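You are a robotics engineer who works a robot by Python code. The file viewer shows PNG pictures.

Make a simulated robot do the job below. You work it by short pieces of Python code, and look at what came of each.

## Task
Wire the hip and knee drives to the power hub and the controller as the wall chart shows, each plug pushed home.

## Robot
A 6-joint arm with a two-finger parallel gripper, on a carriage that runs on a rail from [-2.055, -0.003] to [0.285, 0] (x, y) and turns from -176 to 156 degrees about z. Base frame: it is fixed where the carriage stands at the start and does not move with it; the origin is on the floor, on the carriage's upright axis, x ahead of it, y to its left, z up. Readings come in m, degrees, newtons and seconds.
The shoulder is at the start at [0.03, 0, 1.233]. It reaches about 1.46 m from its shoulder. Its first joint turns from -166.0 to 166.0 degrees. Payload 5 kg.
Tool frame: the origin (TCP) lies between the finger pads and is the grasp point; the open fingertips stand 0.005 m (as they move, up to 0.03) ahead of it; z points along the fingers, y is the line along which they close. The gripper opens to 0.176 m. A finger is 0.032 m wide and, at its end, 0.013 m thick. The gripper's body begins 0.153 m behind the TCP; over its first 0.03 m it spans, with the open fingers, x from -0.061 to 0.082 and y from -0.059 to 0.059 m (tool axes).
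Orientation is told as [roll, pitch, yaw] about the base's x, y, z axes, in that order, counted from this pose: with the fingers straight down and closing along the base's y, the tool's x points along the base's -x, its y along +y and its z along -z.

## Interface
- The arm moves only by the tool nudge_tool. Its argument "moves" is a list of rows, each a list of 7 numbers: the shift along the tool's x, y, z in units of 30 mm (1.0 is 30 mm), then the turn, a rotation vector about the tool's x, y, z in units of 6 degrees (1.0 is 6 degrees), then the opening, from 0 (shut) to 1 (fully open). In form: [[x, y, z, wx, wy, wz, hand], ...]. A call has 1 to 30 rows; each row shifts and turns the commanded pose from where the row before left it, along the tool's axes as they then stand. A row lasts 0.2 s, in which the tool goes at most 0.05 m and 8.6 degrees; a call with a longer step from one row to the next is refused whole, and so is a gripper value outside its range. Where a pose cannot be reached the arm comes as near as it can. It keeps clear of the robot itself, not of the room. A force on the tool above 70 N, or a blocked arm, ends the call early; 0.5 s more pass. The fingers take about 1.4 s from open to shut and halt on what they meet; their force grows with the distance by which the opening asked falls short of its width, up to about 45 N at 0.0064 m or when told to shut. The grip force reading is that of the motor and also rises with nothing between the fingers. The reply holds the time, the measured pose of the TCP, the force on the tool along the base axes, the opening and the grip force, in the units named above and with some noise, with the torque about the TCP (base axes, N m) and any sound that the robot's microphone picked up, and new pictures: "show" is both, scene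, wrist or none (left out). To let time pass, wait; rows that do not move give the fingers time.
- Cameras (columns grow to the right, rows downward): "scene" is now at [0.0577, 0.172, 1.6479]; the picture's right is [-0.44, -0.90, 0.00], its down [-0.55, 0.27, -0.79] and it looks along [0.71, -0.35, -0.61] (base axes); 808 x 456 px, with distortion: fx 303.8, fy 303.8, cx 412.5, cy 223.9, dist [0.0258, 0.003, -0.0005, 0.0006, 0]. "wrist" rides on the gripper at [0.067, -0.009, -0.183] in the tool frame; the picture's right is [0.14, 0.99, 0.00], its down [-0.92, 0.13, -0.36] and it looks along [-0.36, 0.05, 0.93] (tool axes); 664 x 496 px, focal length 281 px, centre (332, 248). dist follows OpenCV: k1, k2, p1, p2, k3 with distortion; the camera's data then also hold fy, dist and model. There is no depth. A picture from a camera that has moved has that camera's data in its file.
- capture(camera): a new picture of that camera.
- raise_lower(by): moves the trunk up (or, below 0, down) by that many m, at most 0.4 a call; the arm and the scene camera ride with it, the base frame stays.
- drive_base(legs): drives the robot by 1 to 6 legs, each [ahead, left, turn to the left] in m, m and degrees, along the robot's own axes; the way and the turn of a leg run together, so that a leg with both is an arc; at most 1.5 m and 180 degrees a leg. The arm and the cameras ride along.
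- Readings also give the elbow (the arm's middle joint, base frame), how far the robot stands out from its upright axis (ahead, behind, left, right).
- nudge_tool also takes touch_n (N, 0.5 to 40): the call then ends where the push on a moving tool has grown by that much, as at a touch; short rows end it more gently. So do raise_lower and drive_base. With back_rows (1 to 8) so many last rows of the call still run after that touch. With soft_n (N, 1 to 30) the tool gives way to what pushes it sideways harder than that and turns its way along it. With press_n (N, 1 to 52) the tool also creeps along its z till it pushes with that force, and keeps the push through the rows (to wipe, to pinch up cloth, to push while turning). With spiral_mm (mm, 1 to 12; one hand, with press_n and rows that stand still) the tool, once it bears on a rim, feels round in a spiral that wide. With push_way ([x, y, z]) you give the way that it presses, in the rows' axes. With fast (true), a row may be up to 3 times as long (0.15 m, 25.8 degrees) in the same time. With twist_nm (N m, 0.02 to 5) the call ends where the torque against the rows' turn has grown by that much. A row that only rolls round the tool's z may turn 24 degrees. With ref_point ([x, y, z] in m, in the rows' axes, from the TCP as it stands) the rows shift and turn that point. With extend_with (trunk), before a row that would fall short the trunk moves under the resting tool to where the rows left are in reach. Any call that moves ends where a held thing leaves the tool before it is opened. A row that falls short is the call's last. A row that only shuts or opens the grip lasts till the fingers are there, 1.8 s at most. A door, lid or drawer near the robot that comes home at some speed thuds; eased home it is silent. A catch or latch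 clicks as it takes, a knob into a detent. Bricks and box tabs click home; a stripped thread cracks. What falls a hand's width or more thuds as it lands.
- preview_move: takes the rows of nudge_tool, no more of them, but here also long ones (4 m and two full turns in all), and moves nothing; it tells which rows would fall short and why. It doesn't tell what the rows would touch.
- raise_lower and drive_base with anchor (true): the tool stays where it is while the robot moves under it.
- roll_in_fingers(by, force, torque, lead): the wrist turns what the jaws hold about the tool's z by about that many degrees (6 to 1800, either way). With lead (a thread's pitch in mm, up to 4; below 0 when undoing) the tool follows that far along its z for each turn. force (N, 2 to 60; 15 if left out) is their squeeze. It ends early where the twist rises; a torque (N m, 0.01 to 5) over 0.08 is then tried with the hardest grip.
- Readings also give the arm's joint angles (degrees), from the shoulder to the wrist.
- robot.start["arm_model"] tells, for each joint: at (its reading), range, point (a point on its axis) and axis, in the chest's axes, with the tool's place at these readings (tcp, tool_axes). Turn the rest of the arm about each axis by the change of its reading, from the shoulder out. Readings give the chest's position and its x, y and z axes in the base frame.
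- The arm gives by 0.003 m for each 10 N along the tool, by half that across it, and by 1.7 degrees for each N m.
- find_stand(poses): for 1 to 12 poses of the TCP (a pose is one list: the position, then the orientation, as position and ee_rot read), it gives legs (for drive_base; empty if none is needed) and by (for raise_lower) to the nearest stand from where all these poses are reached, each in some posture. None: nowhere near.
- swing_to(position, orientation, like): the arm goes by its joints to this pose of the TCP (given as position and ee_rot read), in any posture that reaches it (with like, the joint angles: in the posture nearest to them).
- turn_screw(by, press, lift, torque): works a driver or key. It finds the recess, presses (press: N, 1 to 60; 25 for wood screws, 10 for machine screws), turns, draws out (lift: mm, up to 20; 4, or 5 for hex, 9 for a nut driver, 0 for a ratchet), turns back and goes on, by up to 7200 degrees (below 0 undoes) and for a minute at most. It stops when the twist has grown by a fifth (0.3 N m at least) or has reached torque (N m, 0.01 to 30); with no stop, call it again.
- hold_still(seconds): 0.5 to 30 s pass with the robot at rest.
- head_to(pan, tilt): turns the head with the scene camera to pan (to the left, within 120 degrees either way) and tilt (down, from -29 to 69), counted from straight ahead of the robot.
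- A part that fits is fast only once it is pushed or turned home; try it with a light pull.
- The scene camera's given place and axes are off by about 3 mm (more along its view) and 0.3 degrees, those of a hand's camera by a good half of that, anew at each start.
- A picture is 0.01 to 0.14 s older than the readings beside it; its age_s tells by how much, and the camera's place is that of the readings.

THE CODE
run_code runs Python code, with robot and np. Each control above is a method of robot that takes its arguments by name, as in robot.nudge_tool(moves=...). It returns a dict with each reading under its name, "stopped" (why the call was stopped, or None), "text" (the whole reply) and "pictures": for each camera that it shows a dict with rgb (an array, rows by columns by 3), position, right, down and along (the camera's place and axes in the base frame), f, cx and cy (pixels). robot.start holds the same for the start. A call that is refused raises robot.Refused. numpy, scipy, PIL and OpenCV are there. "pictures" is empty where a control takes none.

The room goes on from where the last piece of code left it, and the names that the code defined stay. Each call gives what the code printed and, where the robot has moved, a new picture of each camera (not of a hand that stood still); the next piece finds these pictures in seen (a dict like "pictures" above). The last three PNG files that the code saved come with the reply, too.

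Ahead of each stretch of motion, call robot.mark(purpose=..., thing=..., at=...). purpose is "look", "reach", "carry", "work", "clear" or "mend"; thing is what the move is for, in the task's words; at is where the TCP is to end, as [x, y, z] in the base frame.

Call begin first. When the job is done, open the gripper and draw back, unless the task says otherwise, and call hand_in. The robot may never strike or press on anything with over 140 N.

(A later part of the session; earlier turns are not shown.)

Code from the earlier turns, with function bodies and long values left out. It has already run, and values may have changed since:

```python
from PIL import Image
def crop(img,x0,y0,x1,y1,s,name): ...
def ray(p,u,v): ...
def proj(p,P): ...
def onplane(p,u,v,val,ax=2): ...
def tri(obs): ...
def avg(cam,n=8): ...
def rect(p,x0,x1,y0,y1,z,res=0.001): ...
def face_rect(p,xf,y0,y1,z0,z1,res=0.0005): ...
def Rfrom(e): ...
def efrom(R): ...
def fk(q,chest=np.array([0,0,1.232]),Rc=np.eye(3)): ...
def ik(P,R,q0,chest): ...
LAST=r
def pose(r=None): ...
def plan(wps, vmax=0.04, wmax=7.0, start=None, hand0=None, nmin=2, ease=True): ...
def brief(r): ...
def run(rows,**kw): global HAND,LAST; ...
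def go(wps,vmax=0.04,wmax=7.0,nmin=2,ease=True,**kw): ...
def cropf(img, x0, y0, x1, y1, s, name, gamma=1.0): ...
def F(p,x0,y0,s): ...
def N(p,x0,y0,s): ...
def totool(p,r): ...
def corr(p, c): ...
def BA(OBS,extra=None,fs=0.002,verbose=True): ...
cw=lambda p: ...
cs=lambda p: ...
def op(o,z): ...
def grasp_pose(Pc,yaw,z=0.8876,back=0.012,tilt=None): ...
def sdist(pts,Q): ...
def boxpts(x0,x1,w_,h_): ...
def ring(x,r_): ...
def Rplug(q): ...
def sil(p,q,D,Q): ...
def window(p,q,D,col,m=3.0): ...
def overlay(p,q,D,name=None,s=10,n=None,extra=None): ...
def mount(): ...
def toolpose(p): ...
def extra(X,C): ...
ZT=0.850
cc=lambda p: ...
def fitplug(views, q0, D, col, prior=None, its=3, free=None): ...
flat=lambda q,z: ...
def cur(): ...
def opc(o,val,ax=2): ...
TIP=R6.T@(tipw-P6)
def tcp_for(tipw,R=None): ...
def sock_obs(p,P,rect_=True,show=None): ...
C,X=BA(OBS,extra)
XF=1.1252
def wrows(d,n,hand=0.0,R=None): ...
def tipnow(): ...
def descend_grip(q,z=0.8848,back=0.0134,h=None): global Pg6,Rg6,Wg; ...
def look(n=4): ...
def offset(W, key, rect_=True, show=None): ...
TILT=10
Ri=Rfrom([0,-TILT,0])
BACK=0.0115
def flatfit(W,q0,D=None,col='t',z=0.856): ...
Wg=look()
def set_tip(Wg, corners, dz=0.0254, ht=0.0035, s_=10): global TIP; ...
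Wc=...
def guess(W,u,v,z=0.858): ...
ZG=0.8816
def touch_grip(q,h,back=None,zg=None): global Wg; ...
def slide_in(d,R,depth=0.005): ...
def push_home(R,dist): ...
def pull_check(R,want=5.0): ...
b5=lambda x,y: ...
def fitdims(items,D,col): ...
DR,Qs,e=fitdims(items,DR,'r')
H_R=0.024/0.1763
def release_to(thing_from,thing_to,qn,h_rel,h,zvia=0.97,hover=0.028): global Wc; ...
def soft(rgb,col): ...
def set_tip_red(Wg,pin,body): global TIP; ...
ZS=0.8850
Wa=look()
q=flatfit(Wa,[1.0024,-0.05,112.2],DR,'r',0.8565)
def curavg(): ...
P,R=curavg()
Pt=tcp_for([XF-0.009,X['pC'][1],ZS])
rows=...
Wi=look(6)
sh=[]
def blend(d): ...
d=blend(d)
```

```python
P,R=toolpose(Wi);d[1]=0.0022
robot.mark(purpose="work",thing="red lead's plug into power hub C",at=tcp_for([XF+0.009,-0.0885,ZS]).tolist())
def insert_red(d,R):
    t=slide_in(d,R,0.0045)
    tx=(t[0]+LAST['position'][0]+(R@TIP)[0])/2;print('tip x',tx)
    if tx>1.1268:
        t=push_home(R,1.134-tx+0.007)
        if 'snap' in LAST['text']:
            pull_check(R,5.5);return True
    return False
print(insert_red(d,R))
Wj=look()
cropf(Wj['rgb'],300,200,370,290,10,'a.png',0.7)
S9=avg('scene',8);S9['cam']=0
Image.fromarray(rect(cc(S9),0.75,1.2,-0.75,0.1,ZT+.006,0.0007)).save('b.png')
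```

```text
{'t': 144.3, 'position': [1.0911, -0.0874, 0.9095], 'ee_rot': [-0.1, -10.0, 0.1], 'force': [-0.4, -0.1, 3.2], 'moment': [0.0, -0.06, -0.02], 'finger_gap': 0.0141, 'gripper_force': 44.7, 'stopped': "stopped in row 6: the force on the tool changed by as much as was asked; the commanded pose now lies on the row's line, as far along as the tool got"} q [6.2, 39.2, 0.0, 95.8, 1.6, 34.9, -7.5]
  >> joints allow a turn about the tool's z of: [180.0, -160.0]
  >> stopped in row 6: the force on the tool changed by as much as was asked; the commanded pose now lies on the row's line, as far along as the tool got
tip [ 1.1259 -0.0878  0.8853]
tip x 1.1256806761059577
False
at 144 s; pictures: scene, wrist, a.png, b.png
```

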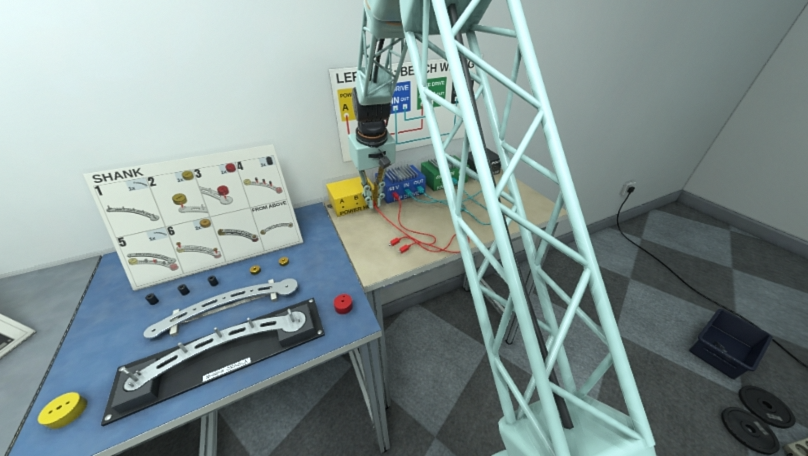

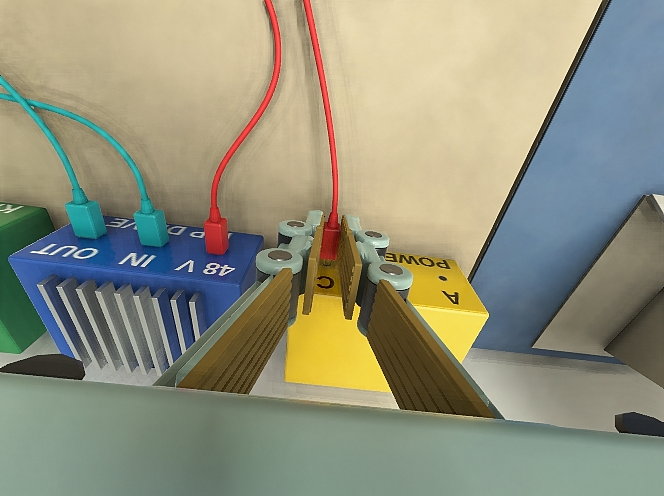

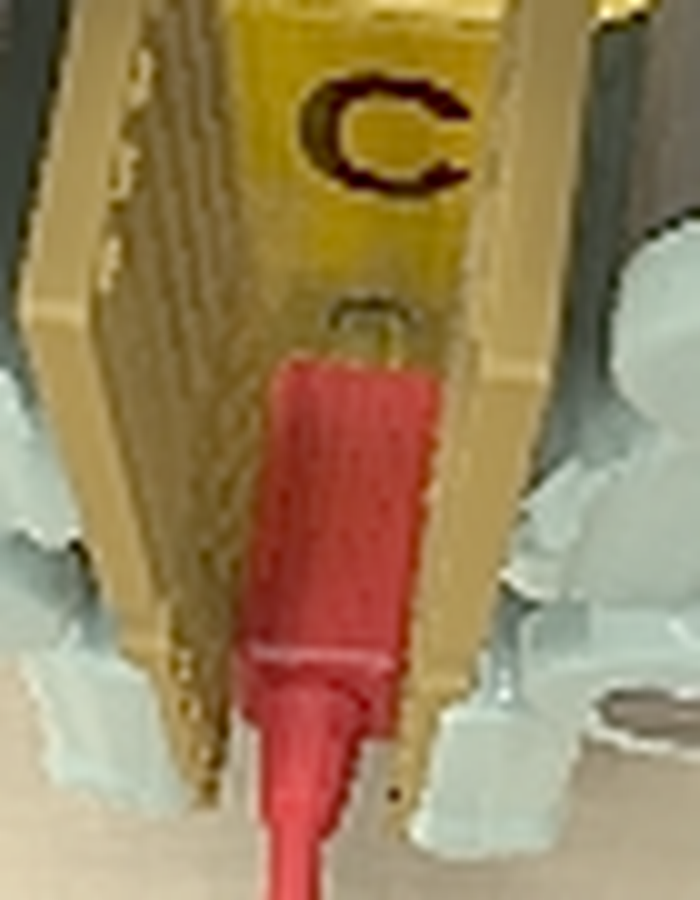

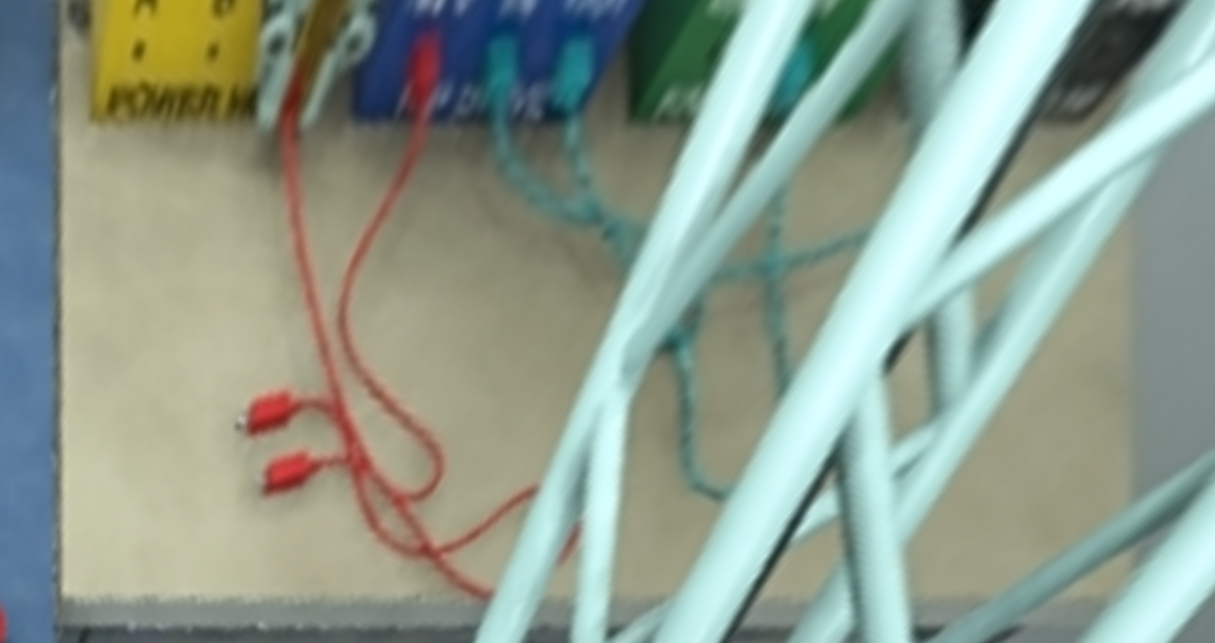

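```python
P,R=toolpose(Wj)
run(wrows([0.0,0,0.0011],1,R=R)+wrows([0.005,0,0],4,R=R),touch_n=10);t=tipnow();print(t)
tx=(t[0]+LAST['position'][0]+(R@TIP)[0])/2;print('tip x',tx)
if tx>1.1272:
    t=push_home(R,1.134-tx+0.007+LAST['force'][0]*0.00035)
    if 'snap' in LAST['text']: pull_check(R,5.5)
Wj=look()
cropf(Wj['rgb'],300,200,370,290,10,'a.png',0.7)
S9=avg('scene',8);S9['cam']=0
Image.fromarray(rect(cc(S9),0.75,1.2,-0.75,0.1,ZT+.006,0.0007)).save('b.png')
```

```text
{'t': 145.6, 'position': [1.0935, -0.0885, 0.9094], 'ee_rot': [-0.2, -9.7, -0.1], 'force': [-6.8, -1.0, 2.4], 'moment': [-0.03, 0.14, -0.05], 'finger_gap': 0.0141, 'gripper_force': 45.2, 'stopped': None} q [6.1, 39.5, 0.0, 94.9, 1.4, 35.9, -7.1]
  >> joints allow a turn about the tool's z of: [180.0, -160.0]
[ 1.1279 -0.0882  0.8857]
tip x 1.1279088491188523
{'t': 147.3, 'position': [1.1005, -0.0888, 0.9097], 'ee_rot': [-0.1, -9.0, -0.2], 'force': [-21.0, -0.4, 4.7], 'moment': [0.01, 0.28, 0.02], 'finger_gap': 0.0141, 'gripper_force': 44.8, 'stopped': None} q [6.2, 40.2, 0.0, 93.4, 1.6, 37.4, -7.2]
  >> joints allow a turn about the tool's z of: [180.0, -160.0]
  >> heard: snap
tip [ 1.1337 -0.0888  0.8844]
{'t': 148.9, 'position': [1.0997, -0.0889, 0.909], 'ee_rot': [0.0, -10.3, -0.1], 'force': [5.8, -2.2, 2.0], 'moment': [-0.06, -0.29, -0.05], 'finger_gap': 0.0141, 'gripper_force': 44.3, 'stopped': None} q [6.2, 39.7, 0.0, 94.7, 1.9, 35.5, -7.5]
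  >> mean force: [2.76, -1.79, 2.26]
  >> joints allow a turn about the tool's z of: [180.0, -160.0]
tip before/after [ 1.1337 -0.0888  0.8844] [ 1.1346 -0.0888  0.885 ]
at 149 s; pictures: scene, wrist, a.png, b.png
```

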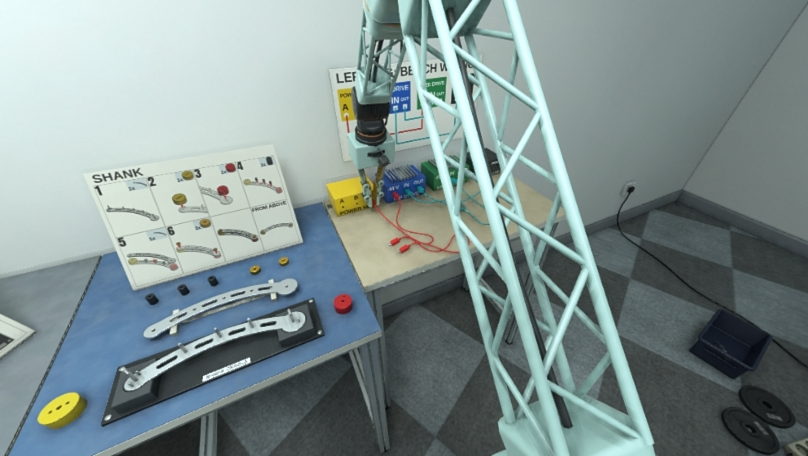

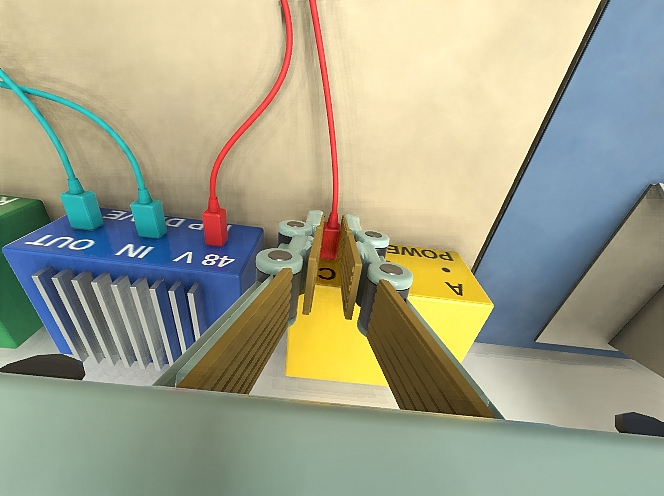

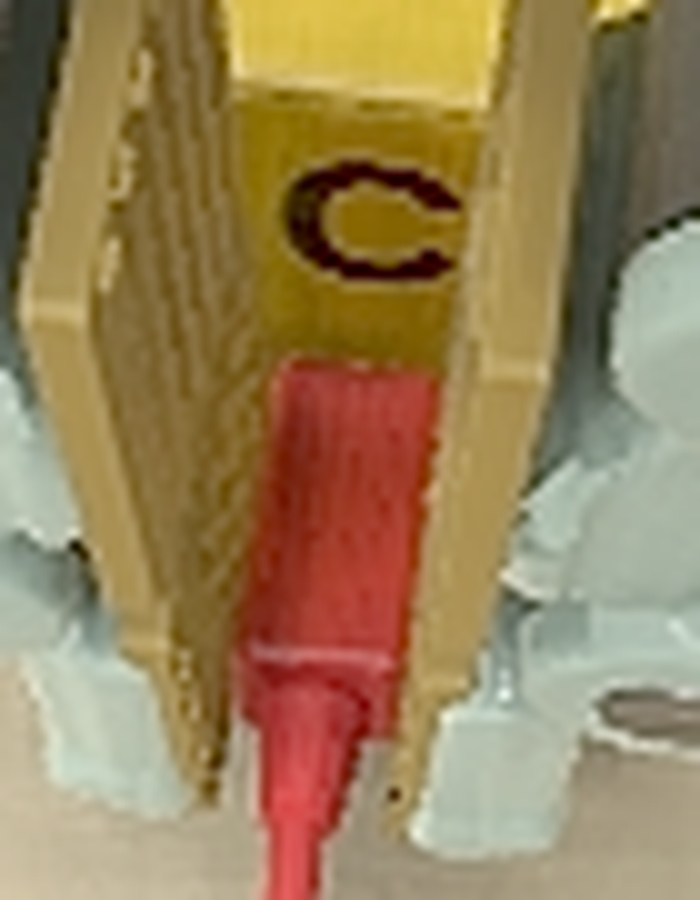

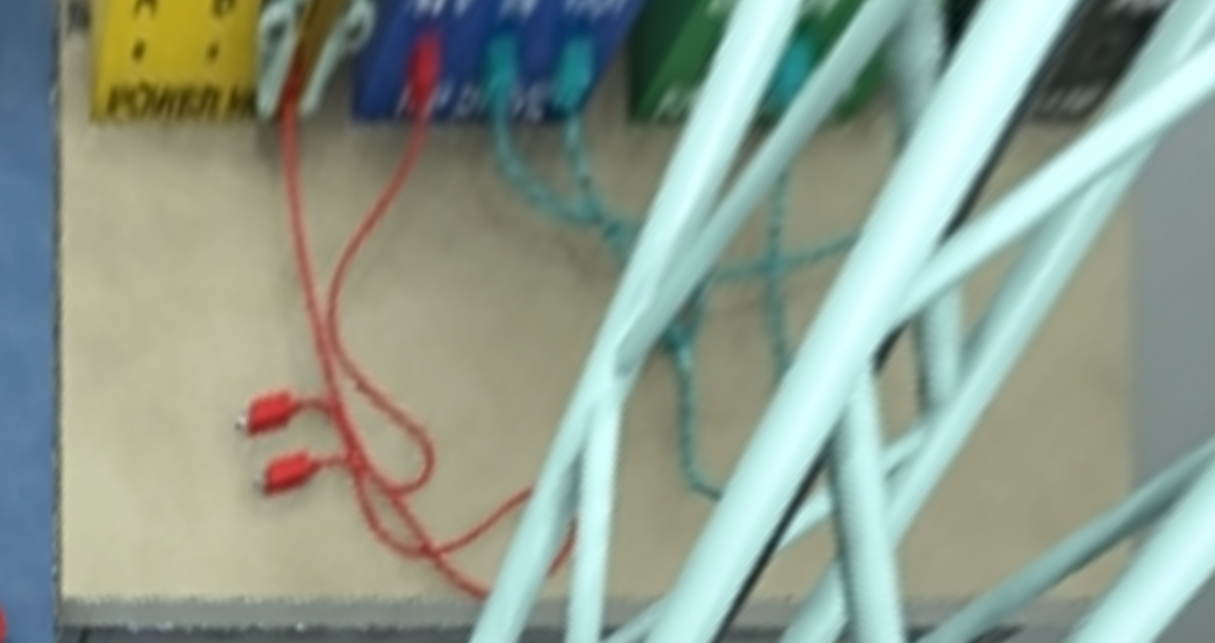

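```python
P,R=cur()
robot.mark(purpose="clear",thing="plug in power hub C",at=(P+[-0.018,0,0.035]).tolist())
run([[0,0,0,0,0,0,H_R]])
Wc=look(3);P,R=curavg()
robot.mark(purpose="reach",thing="second red lead's plug",at=[0.914,-0.1,0.882])
run(plan([(P+[-0.018,0,0.035],Rfrom([0,-TILT,0]),H_R),([1.0,-0.095,0.965],Rfrom([0,-TILT,48]),H_R),([0.915,-0.115,0.945],Rfrom([0,-TILT,98]),H_R)],vmax=0.035,wmax=7.9,start=(P,R)))
Wm=look(6)
Image.fromarray(Wm['rgb'][::-1,::-1]).resize((1328,992),Image.BICUBIC).save('a.png')
cropf(Wc['rgb'],285,195,385,305,6,'b.png',0.7)
```

```text
{'t': 150.6, 'position': [1.0996, -0.0888, 0.9089], 'ee_rot': [-0.1, -10.3, -0.1], 'force': [0.1, -0.5, 0.7], 'moment': [0.02, -0.02, 0.0], 'finger_gap': 0.0236, 'gripper_force': 0.0, 'stopped': None} q [6.2, 39.6, 0.0, 94.9, 1.8, 35.1, -7.4]
  >> mean force: [0.15, -0.15, 0.14]
  >> joints allow a turn about the tool's z of: [180.0, -160.0]
{'t': 154.7, 'position': [0.9139, -0.1136, 0.9475], 'ee_rot': [0.4, -10.3, 98.0], 'force': [-0.1, 0.6, 0.0], 'moment': [-0.06, -0.06, -0.01], 'finger_gap': 0.0236, 'gripper_force': 0.2, 'stopped': None} q [13.9, 30.8, 0.0, 107.6, 12.9, 46.5, -121.2]
  >> joints allow a turn about the tool's z of: [290.0, -50.0]
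at 155 s; pictures: scene, wrist, a.png, b.png
```

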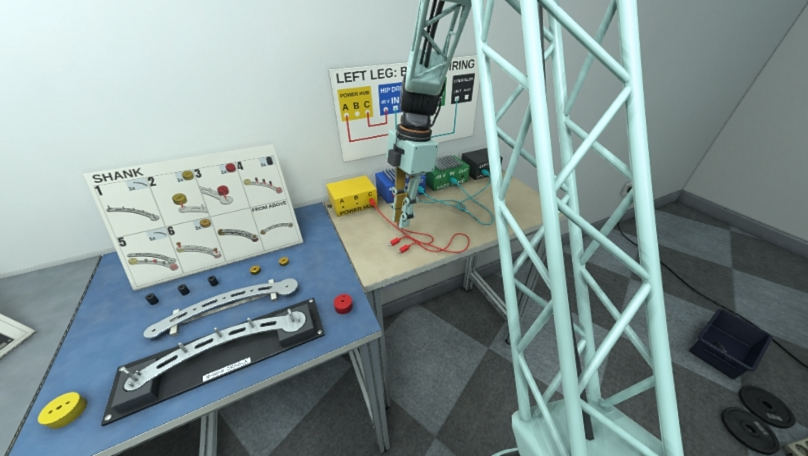

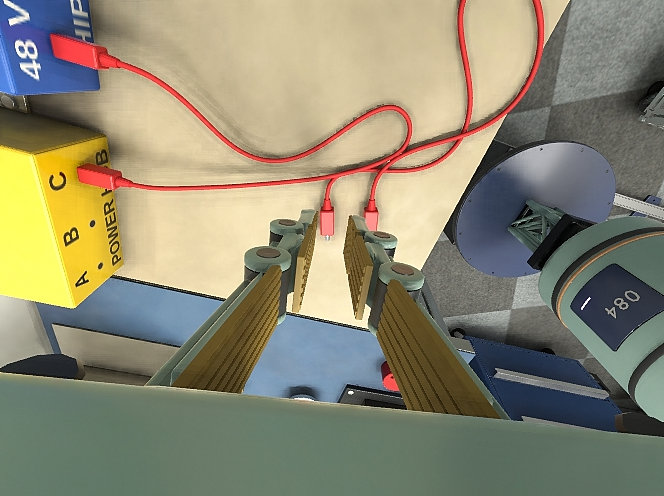

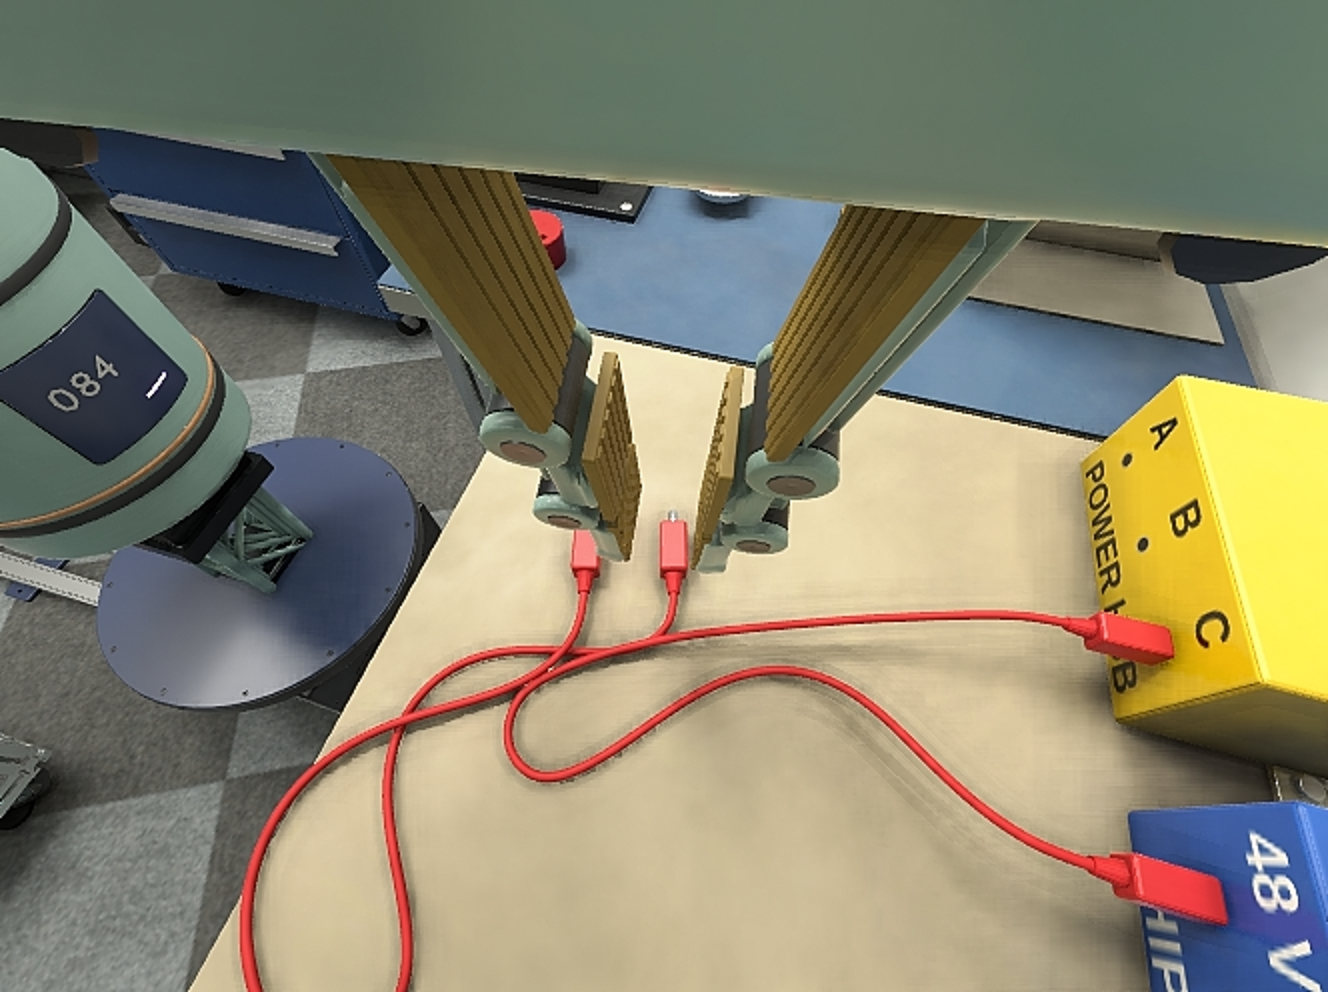

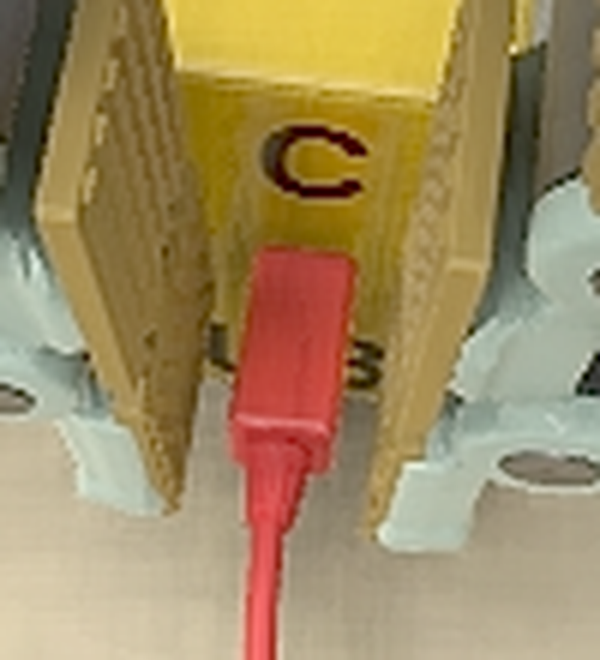

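```python
cropf(Wm['rgb'],180,280,370,400,8,'a.png',0.9)
Image.fromarray(rect(cc(Wm),0.76,1.0,-0.32,-0.05,ZT+.004,0.0003)).save('b.png')
```

```text
at 155 s; pictures: a.png, b.png
```

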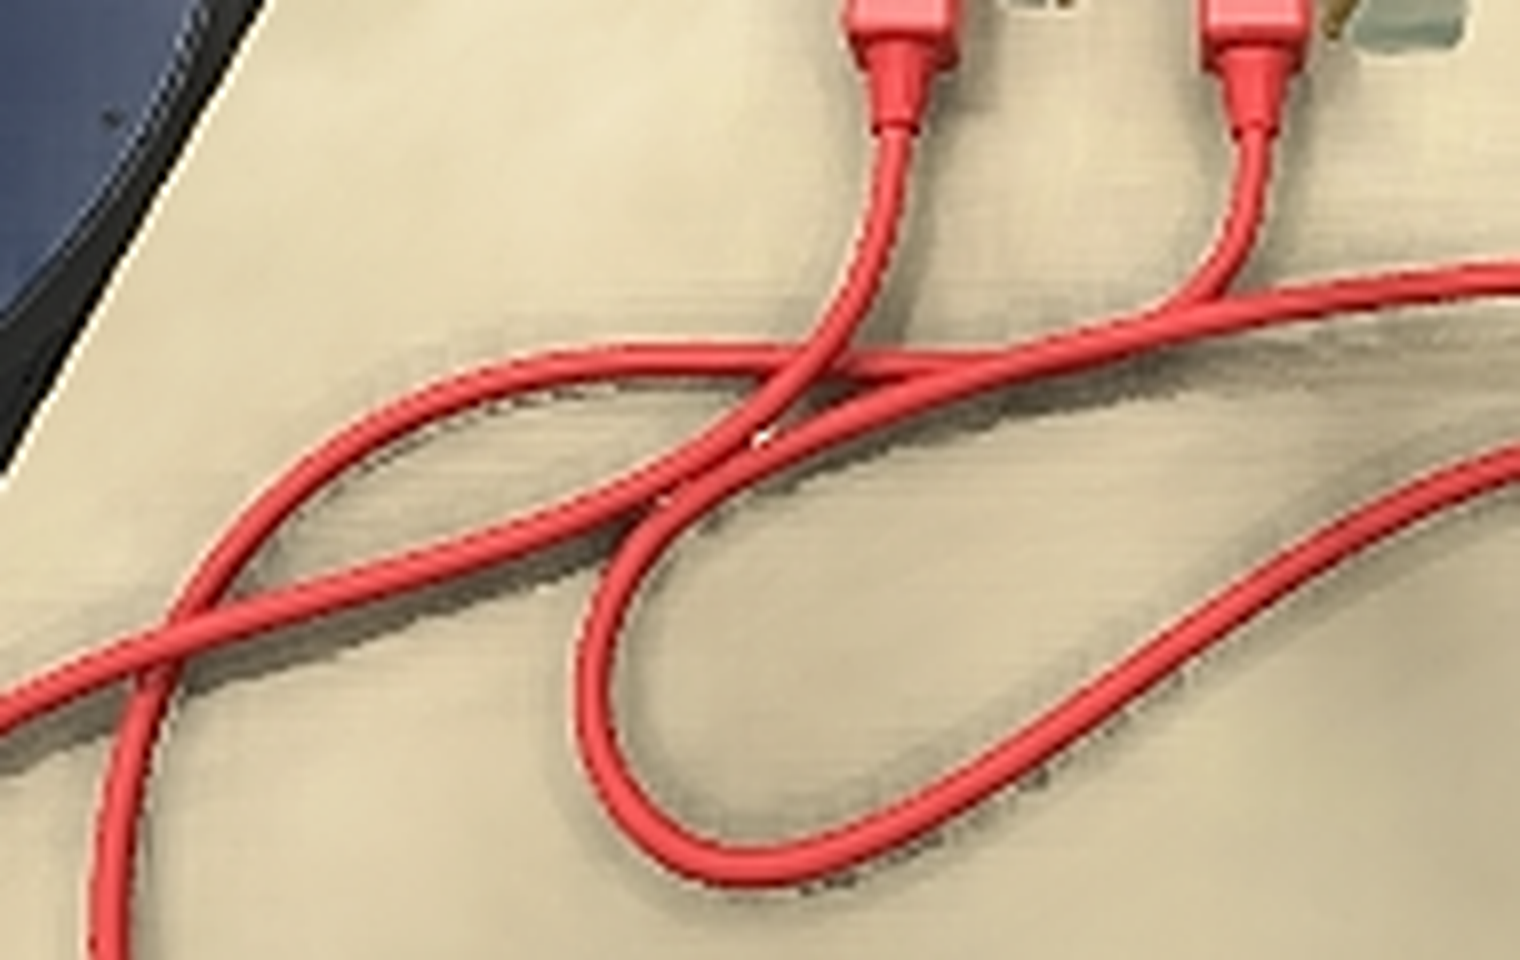

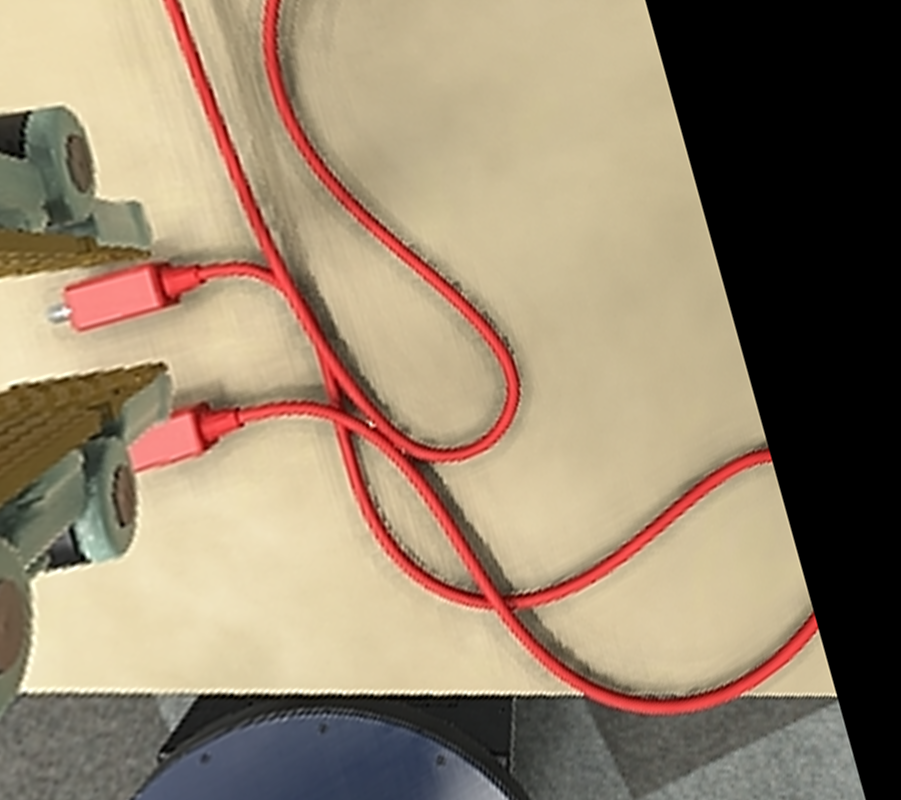

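```python
q=flatfit(Wm,[0.912,-0.089,105.6],DR,'r',0.8565)
Pg,Rg=grasp_pose(q,q[5],z=ZG,back=BACK)
run(plan([(Pg+[0,0,0.024],Rg,H_R)],vmax=0.02,start=curavg()))
Wa=look();q=flatfit(Wa,q,DR,'r',0.8565);overlay(cc(Wa),q,DR,'b.png',n=50)
touch_grip(q,H_R)
cropf(Wg['rgb'],285,205,385,305,10,'a.png')
```

```text
plug [  0.9117  -0.0881   0.8565   0.0086  -0.0006 107.4706] 0.263
{'t': 156.3, 'position': [0.9153, -0.0992, 0.9048], 'ee_rot': [0.5, -10.0, 107.2], 'force': [0.5, -0.4, 0.6], 'moment': [0.04, 0.03, 0.02], 'finger_gap': 0.0236, 'gripper_force': 0.0, 'stopped': None} q [12.3, 33.9, 0.0, 108.3, 12.3, 44.0, -128.9]
  >> joints allow a turn about the tool's z of: [300.0, -40.0]
plug [  0.9108  -0.0876   0.8565  -0.011   -0.0012 103.8353] 0.254
{'t': 158.7, 'position': [0.9146, -0.0995, 0.8826], 'ee_rot': [-0.2, -10.0, 104.1], 'force': [0.2, 0.7, 0.7], 'moment': [-0.01, 0.01, 0.01], 'finger_gap': 0.0236, 'gripper_force': 0.1, 'stopped': "stopped in row 9: the force on the tool changed by as much as was asked; the commanded pose now lies on the row's line, as far along as the tool got"} q [12.6, 35.1, 0.0, 109.9, 14.2, 40.2, -127.9]
  >> joints allow a turn about the tool's z of: [300.0, -40.0]
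  >> stopped in row 9: the force on the tool changed by as much as was asked; the commanded pose now lies on the row's line, as far along as the tool got
touch z 0.8815396934720503
{'t': 159.5, 'position': [0.9146, -0.0995, 0.8827], 'ee_rot': [-0.2, -10.0, 104.1], 'force': [0.1, 0.1, -0.7], 'moment': [-0.03, -0.04, 0.01], 'finger_gap': 0.0141, 'gripper_force': 45.0, 'stopped': None} q [12.6, 35.1, 0.0, 109.9, 14.2, 40.2, -127.9]
  >> joints allow a turn about the tool's z of: [300.0, -40.0]
[ 0.9148 -0.0986  0.8806] [ -0.2601  -9.938  104.0729] aim [ 0.9135 -0.0988  0.8816]
at 160 s; pictures: scene, wrist, b.png, a.png
```

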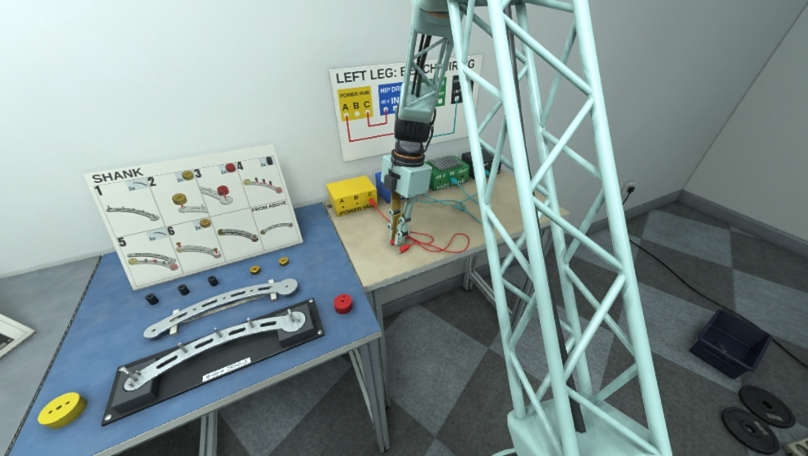

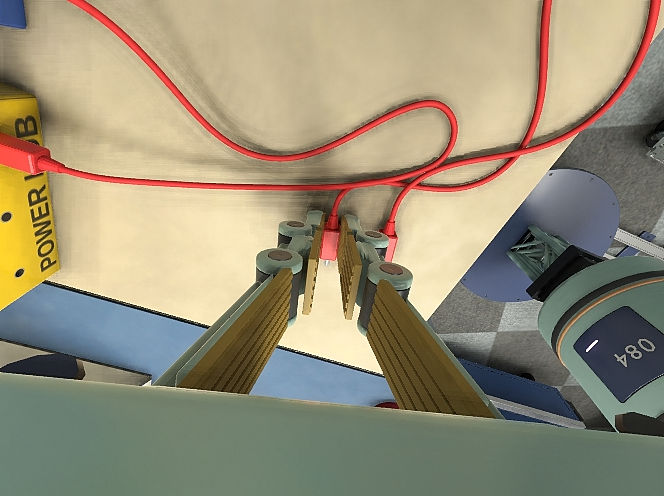

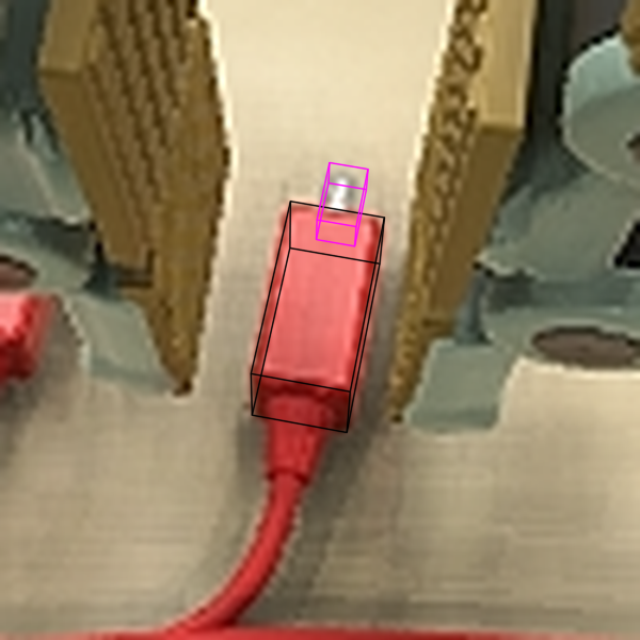

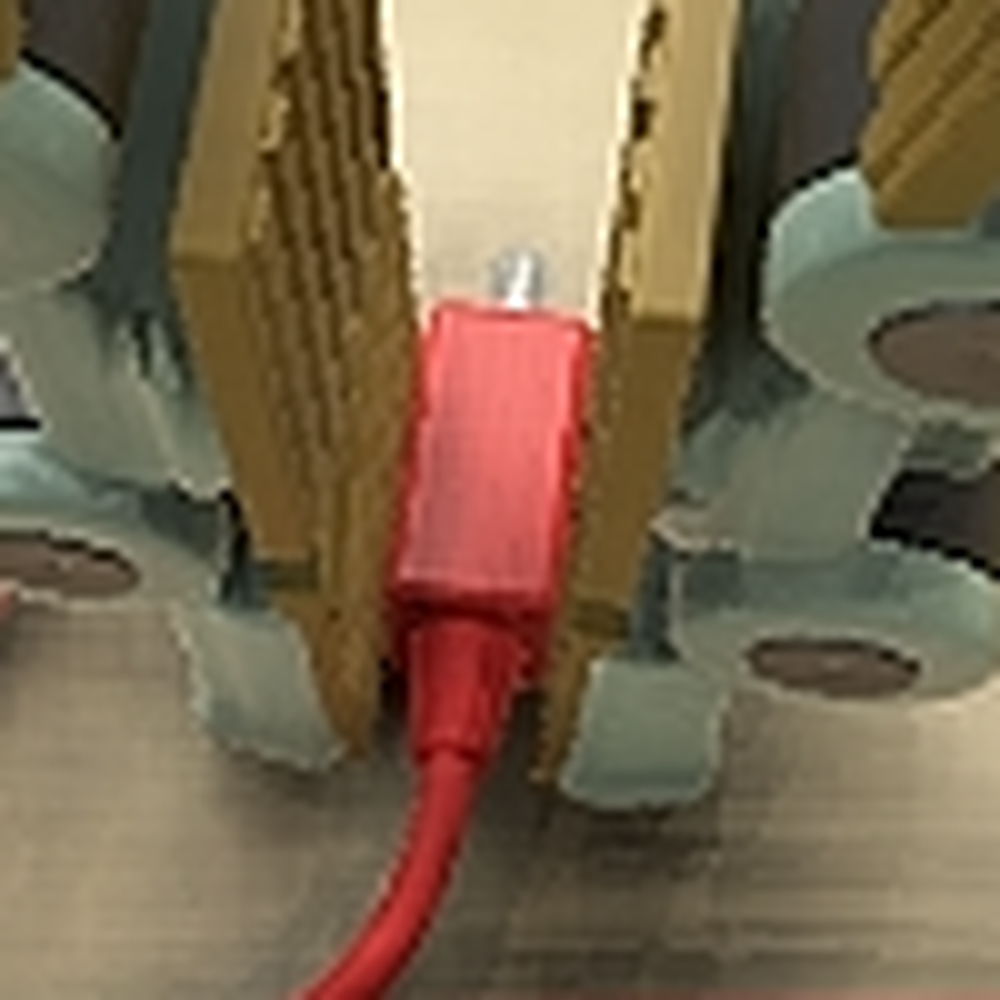

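```python
set_tip_red(Wg,(517,248),[(432,298),(595,320)])
P,R=curavg()
robot.mark(purpose="carry",thing="second red lead's plug to knee drive 48 V",at=tcp_for([XF,X['k48'][1],ZS]).tolist())
run(plan([(P+[-0.004,0.006,0.018],Rfrom([0,-TILT,102]),0),([0.895,-0.095,0.945],Rfrom([0,-TILT,92]),0),([0.895,-0.15,1.02],Rfrom([0,-TILT,65]),0)],vmax=0.018,wmax=6,start=(P,R)))
Wm=look(4);Sx=avg('scene',6);Sx['cam']=0
Image.fromarray(Wm['rgb'][::-1,::-1]).resize((1328,992),Image.BICUBIC).save('a.png')
crop(Sx['rgb'],360,160,500,270,8,'b.png')
```

```text
TIP [-0.0292  0.0007  0.0304]
TIP [-0.0207  0.0001  0.0289]
pin length 0.00857009044388615
TIP [-0.0301  0.0004  0.0306]
{'t': 162.2, 'position': [0.8966, -0.1501, 1.0189], 'ee_rot': [0.0, -9.9, 65.0], 'force': [0.3, -0.5, -1.0], 'moment': [0.0, -0.01, 0.02], 'finger_gap': 0.0141, 'gripper_force': 45.0, 'stopped': None} q [17.4, 23.8, 0.0, 109.9, 13.8, 45.8, -91.9]
  >> joints allow a turn about the tool's z of: [260.0, -80.0]
at 162 s; pictures: scene, wrist, a.png, b.png
```

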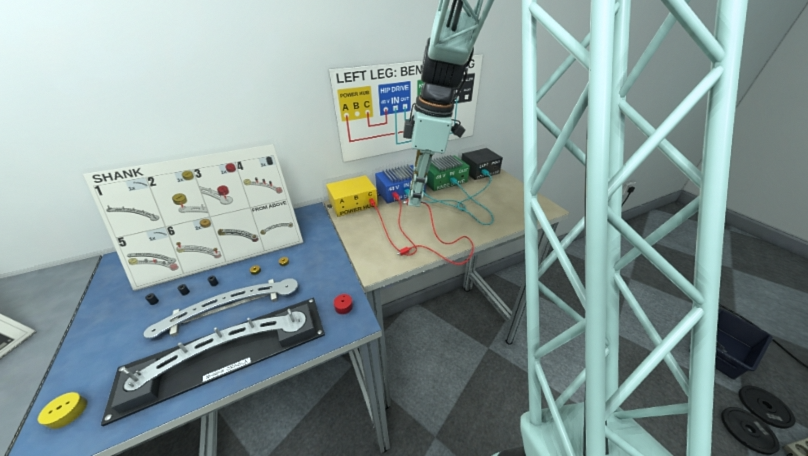

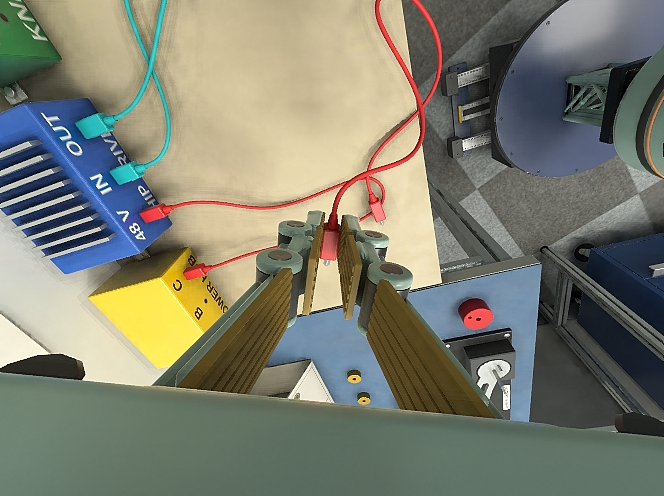

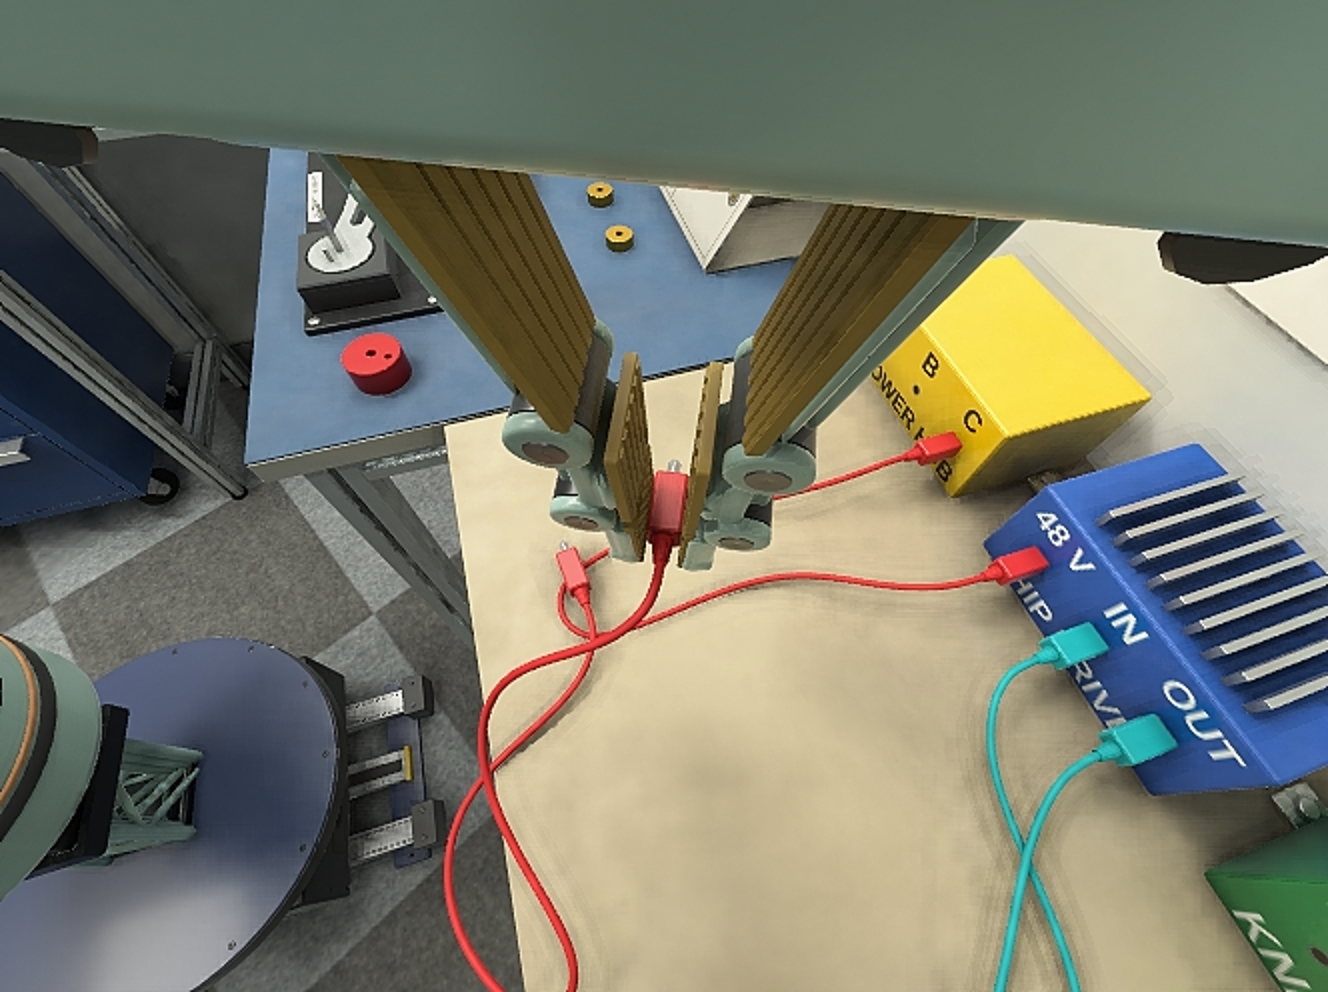

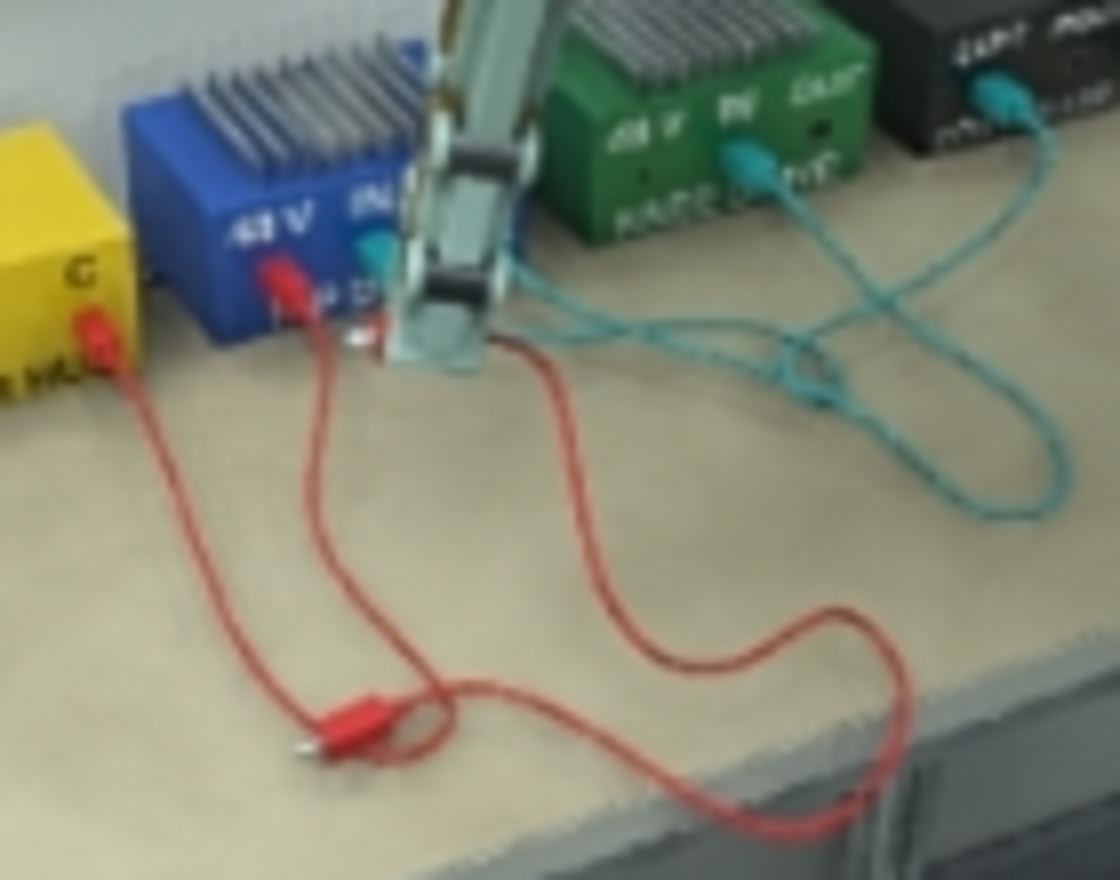

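```python
P,R=curavg()
Pt=tcp_for([XF-0.009,X['k48'][1]+0.0005,0.8852])
rows=plan([([0.95,-0.27,1.0],Rfrom([0,-TILT,28]),0),([1.04,-0.36,0.95],Rfrom([0,-TILT,4]),0),(Pt+[-0.008,0.001,0.006],Ri,0),(Pt,Ri,0)],vmax=0.024,wmax=7,start=(P,R))
print(len(rows));run(rows)
Wi=look(6);sh=[]
d,o=offset(Wi,'k48',False,sh);d=blend(d)
cropf(Wi['rgb'],300,190,370,290,10,'a.png',0.8);Image.fromarray(sh[0]).save('b.png')
```

```text
16
{'t': 165.7, 'position': [1.08, -0.3755, 0.9112], 'ee_rot': [-0.1, -9.8, 0.4], 'force': [0.3, -0.3, -0.7], 'moment': [-0.02, 0.0, 0.0], 'finger_gap': 0.0141, 'gripper_force': 44.8, 'stopped': None} q [25.2, 44.2, 0.0, 84.6, 6.1, 42.5, -29.8]
  >> joints allow a turn about the tool's z of: [200.0, -140.0]
tool [ 1.0814 -0.3737  0.9099] [ 0.0105 -9.8883  0.402 ] tip [ 1.1163 -0.373   0.885 ] socket [ 1.1252 -0.3728  0.8851] 0.78 socket-tip mm [8.9496 0.212  0.1335]
vis -0.0009472693333010486 read -0.0007168568809849951 -> [ 9.625   0.212  -0.8321]
at 166 s; pictures: scene, wrist, a.png, b.png
```

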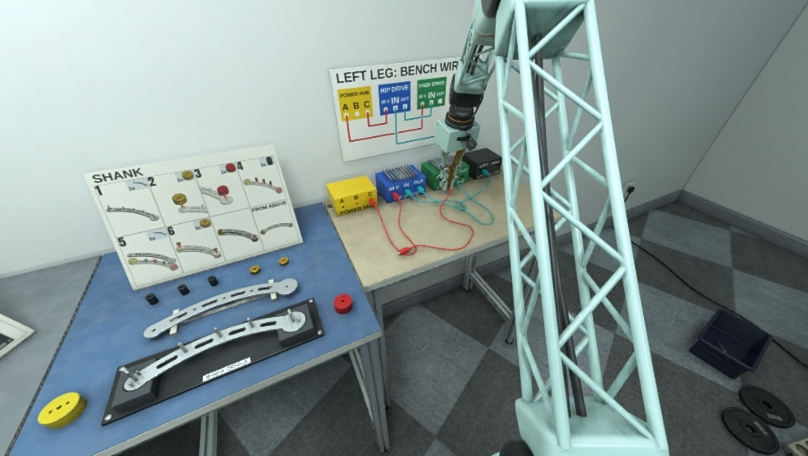

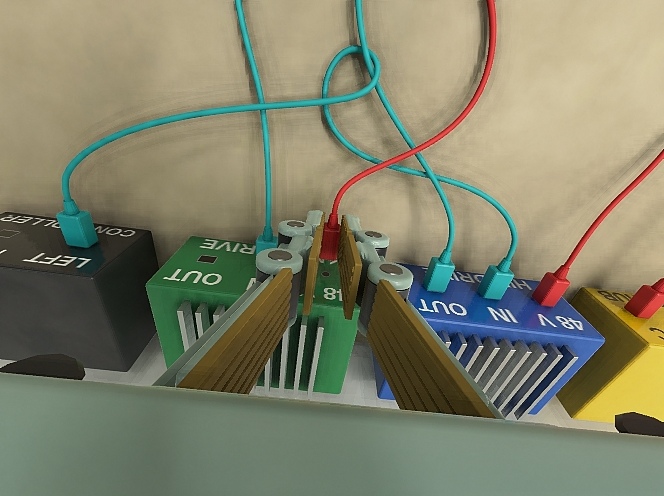

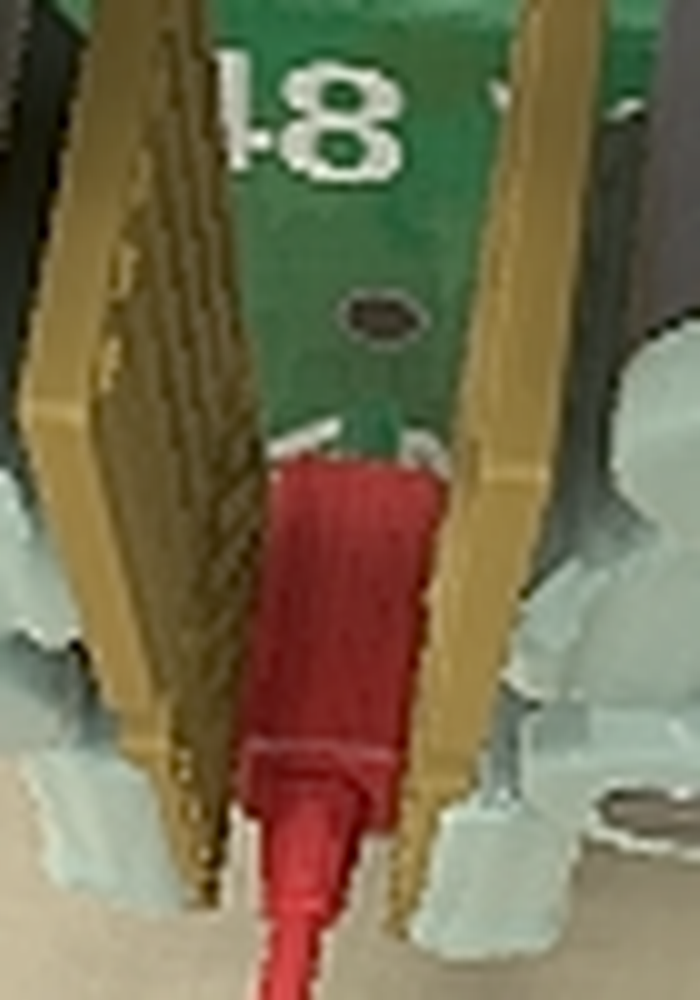

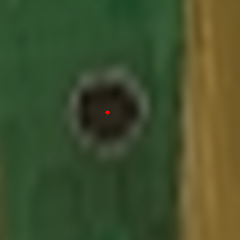

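```python
def ranged(W,k1,k2,sep,rect2):
    _,Q1,s1=sock_obs(W,np.array([XF,X[k1][1],0.8842]),False);_,Q2,s2=sock_obs(W,np.array([XF,X[k2][1],0.8842]),rect2)
    c=cc(W)['position'];sc_=sep/abs(Q1[1]-Q2[1]);Q=c+(Q1-c)*sc_
    P,R=toolpose(W);dd=Q-(P+R@TIP);print('scale',sc_,s1,s2,'ranged socket-tip',dd*1000);return dd
d2=ranged(Wi,'k48','kOUT',0.1,True)
dz=np.clip((d2[2]+d[2])/2+0.0003,-0.0008,0.0006);print(dz)
P,R=toolpose(Wi);d=np.array([0.0094,0.0001,dz])
robot.mark(purpose="work",thing="second red lead's plug into knee drive 48 V",at=tcp_for([XF+0.009,-0.373,ZS]).tolist())
print(insert_red(d,R))
Wj=look()
cropf(Wj['rgb'],300,200,370,290,10,'a.png',0.7)
```

```text
scale 1.0024938204863534 0.7800772103778418 0.851990624350454 ranged socket-tip [ 9.3043  0.2382 -0.3495]
-0.00029079270997470246
{'t': 167.5, 'position': [1.0902, -0.3729, 0.9097], 'ee_rot': [0.0, -10.2, -0.1], 'force': [-0.3, 0.9, 1.7], 'moment': [-0.01, -0.06, 0.0], 'finger_gap': 0.0141, 'gripper_force': 45.1, 'stopped': "stopped in row 6: the force on the tool changed by as much as was asked; the commanded pose now lies on the row's line, as far along as the tool got"} q [24.9, 44.7, 0.0, 83.5, 6.1, 42.8, -28.9]
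  >> joints allow a turn about the tool's z of: [200.0, -140.0]
  >> stopped in row 6: the force on the tool changed by as much as was asked; the commanded pose now lies on the row's line, as far along as the tool got
tip [ 1.1253 -0.3725  0.8859]
tip x 1.125207234441126
False
at 167 s; pictures: scene, wrist, a.png
```

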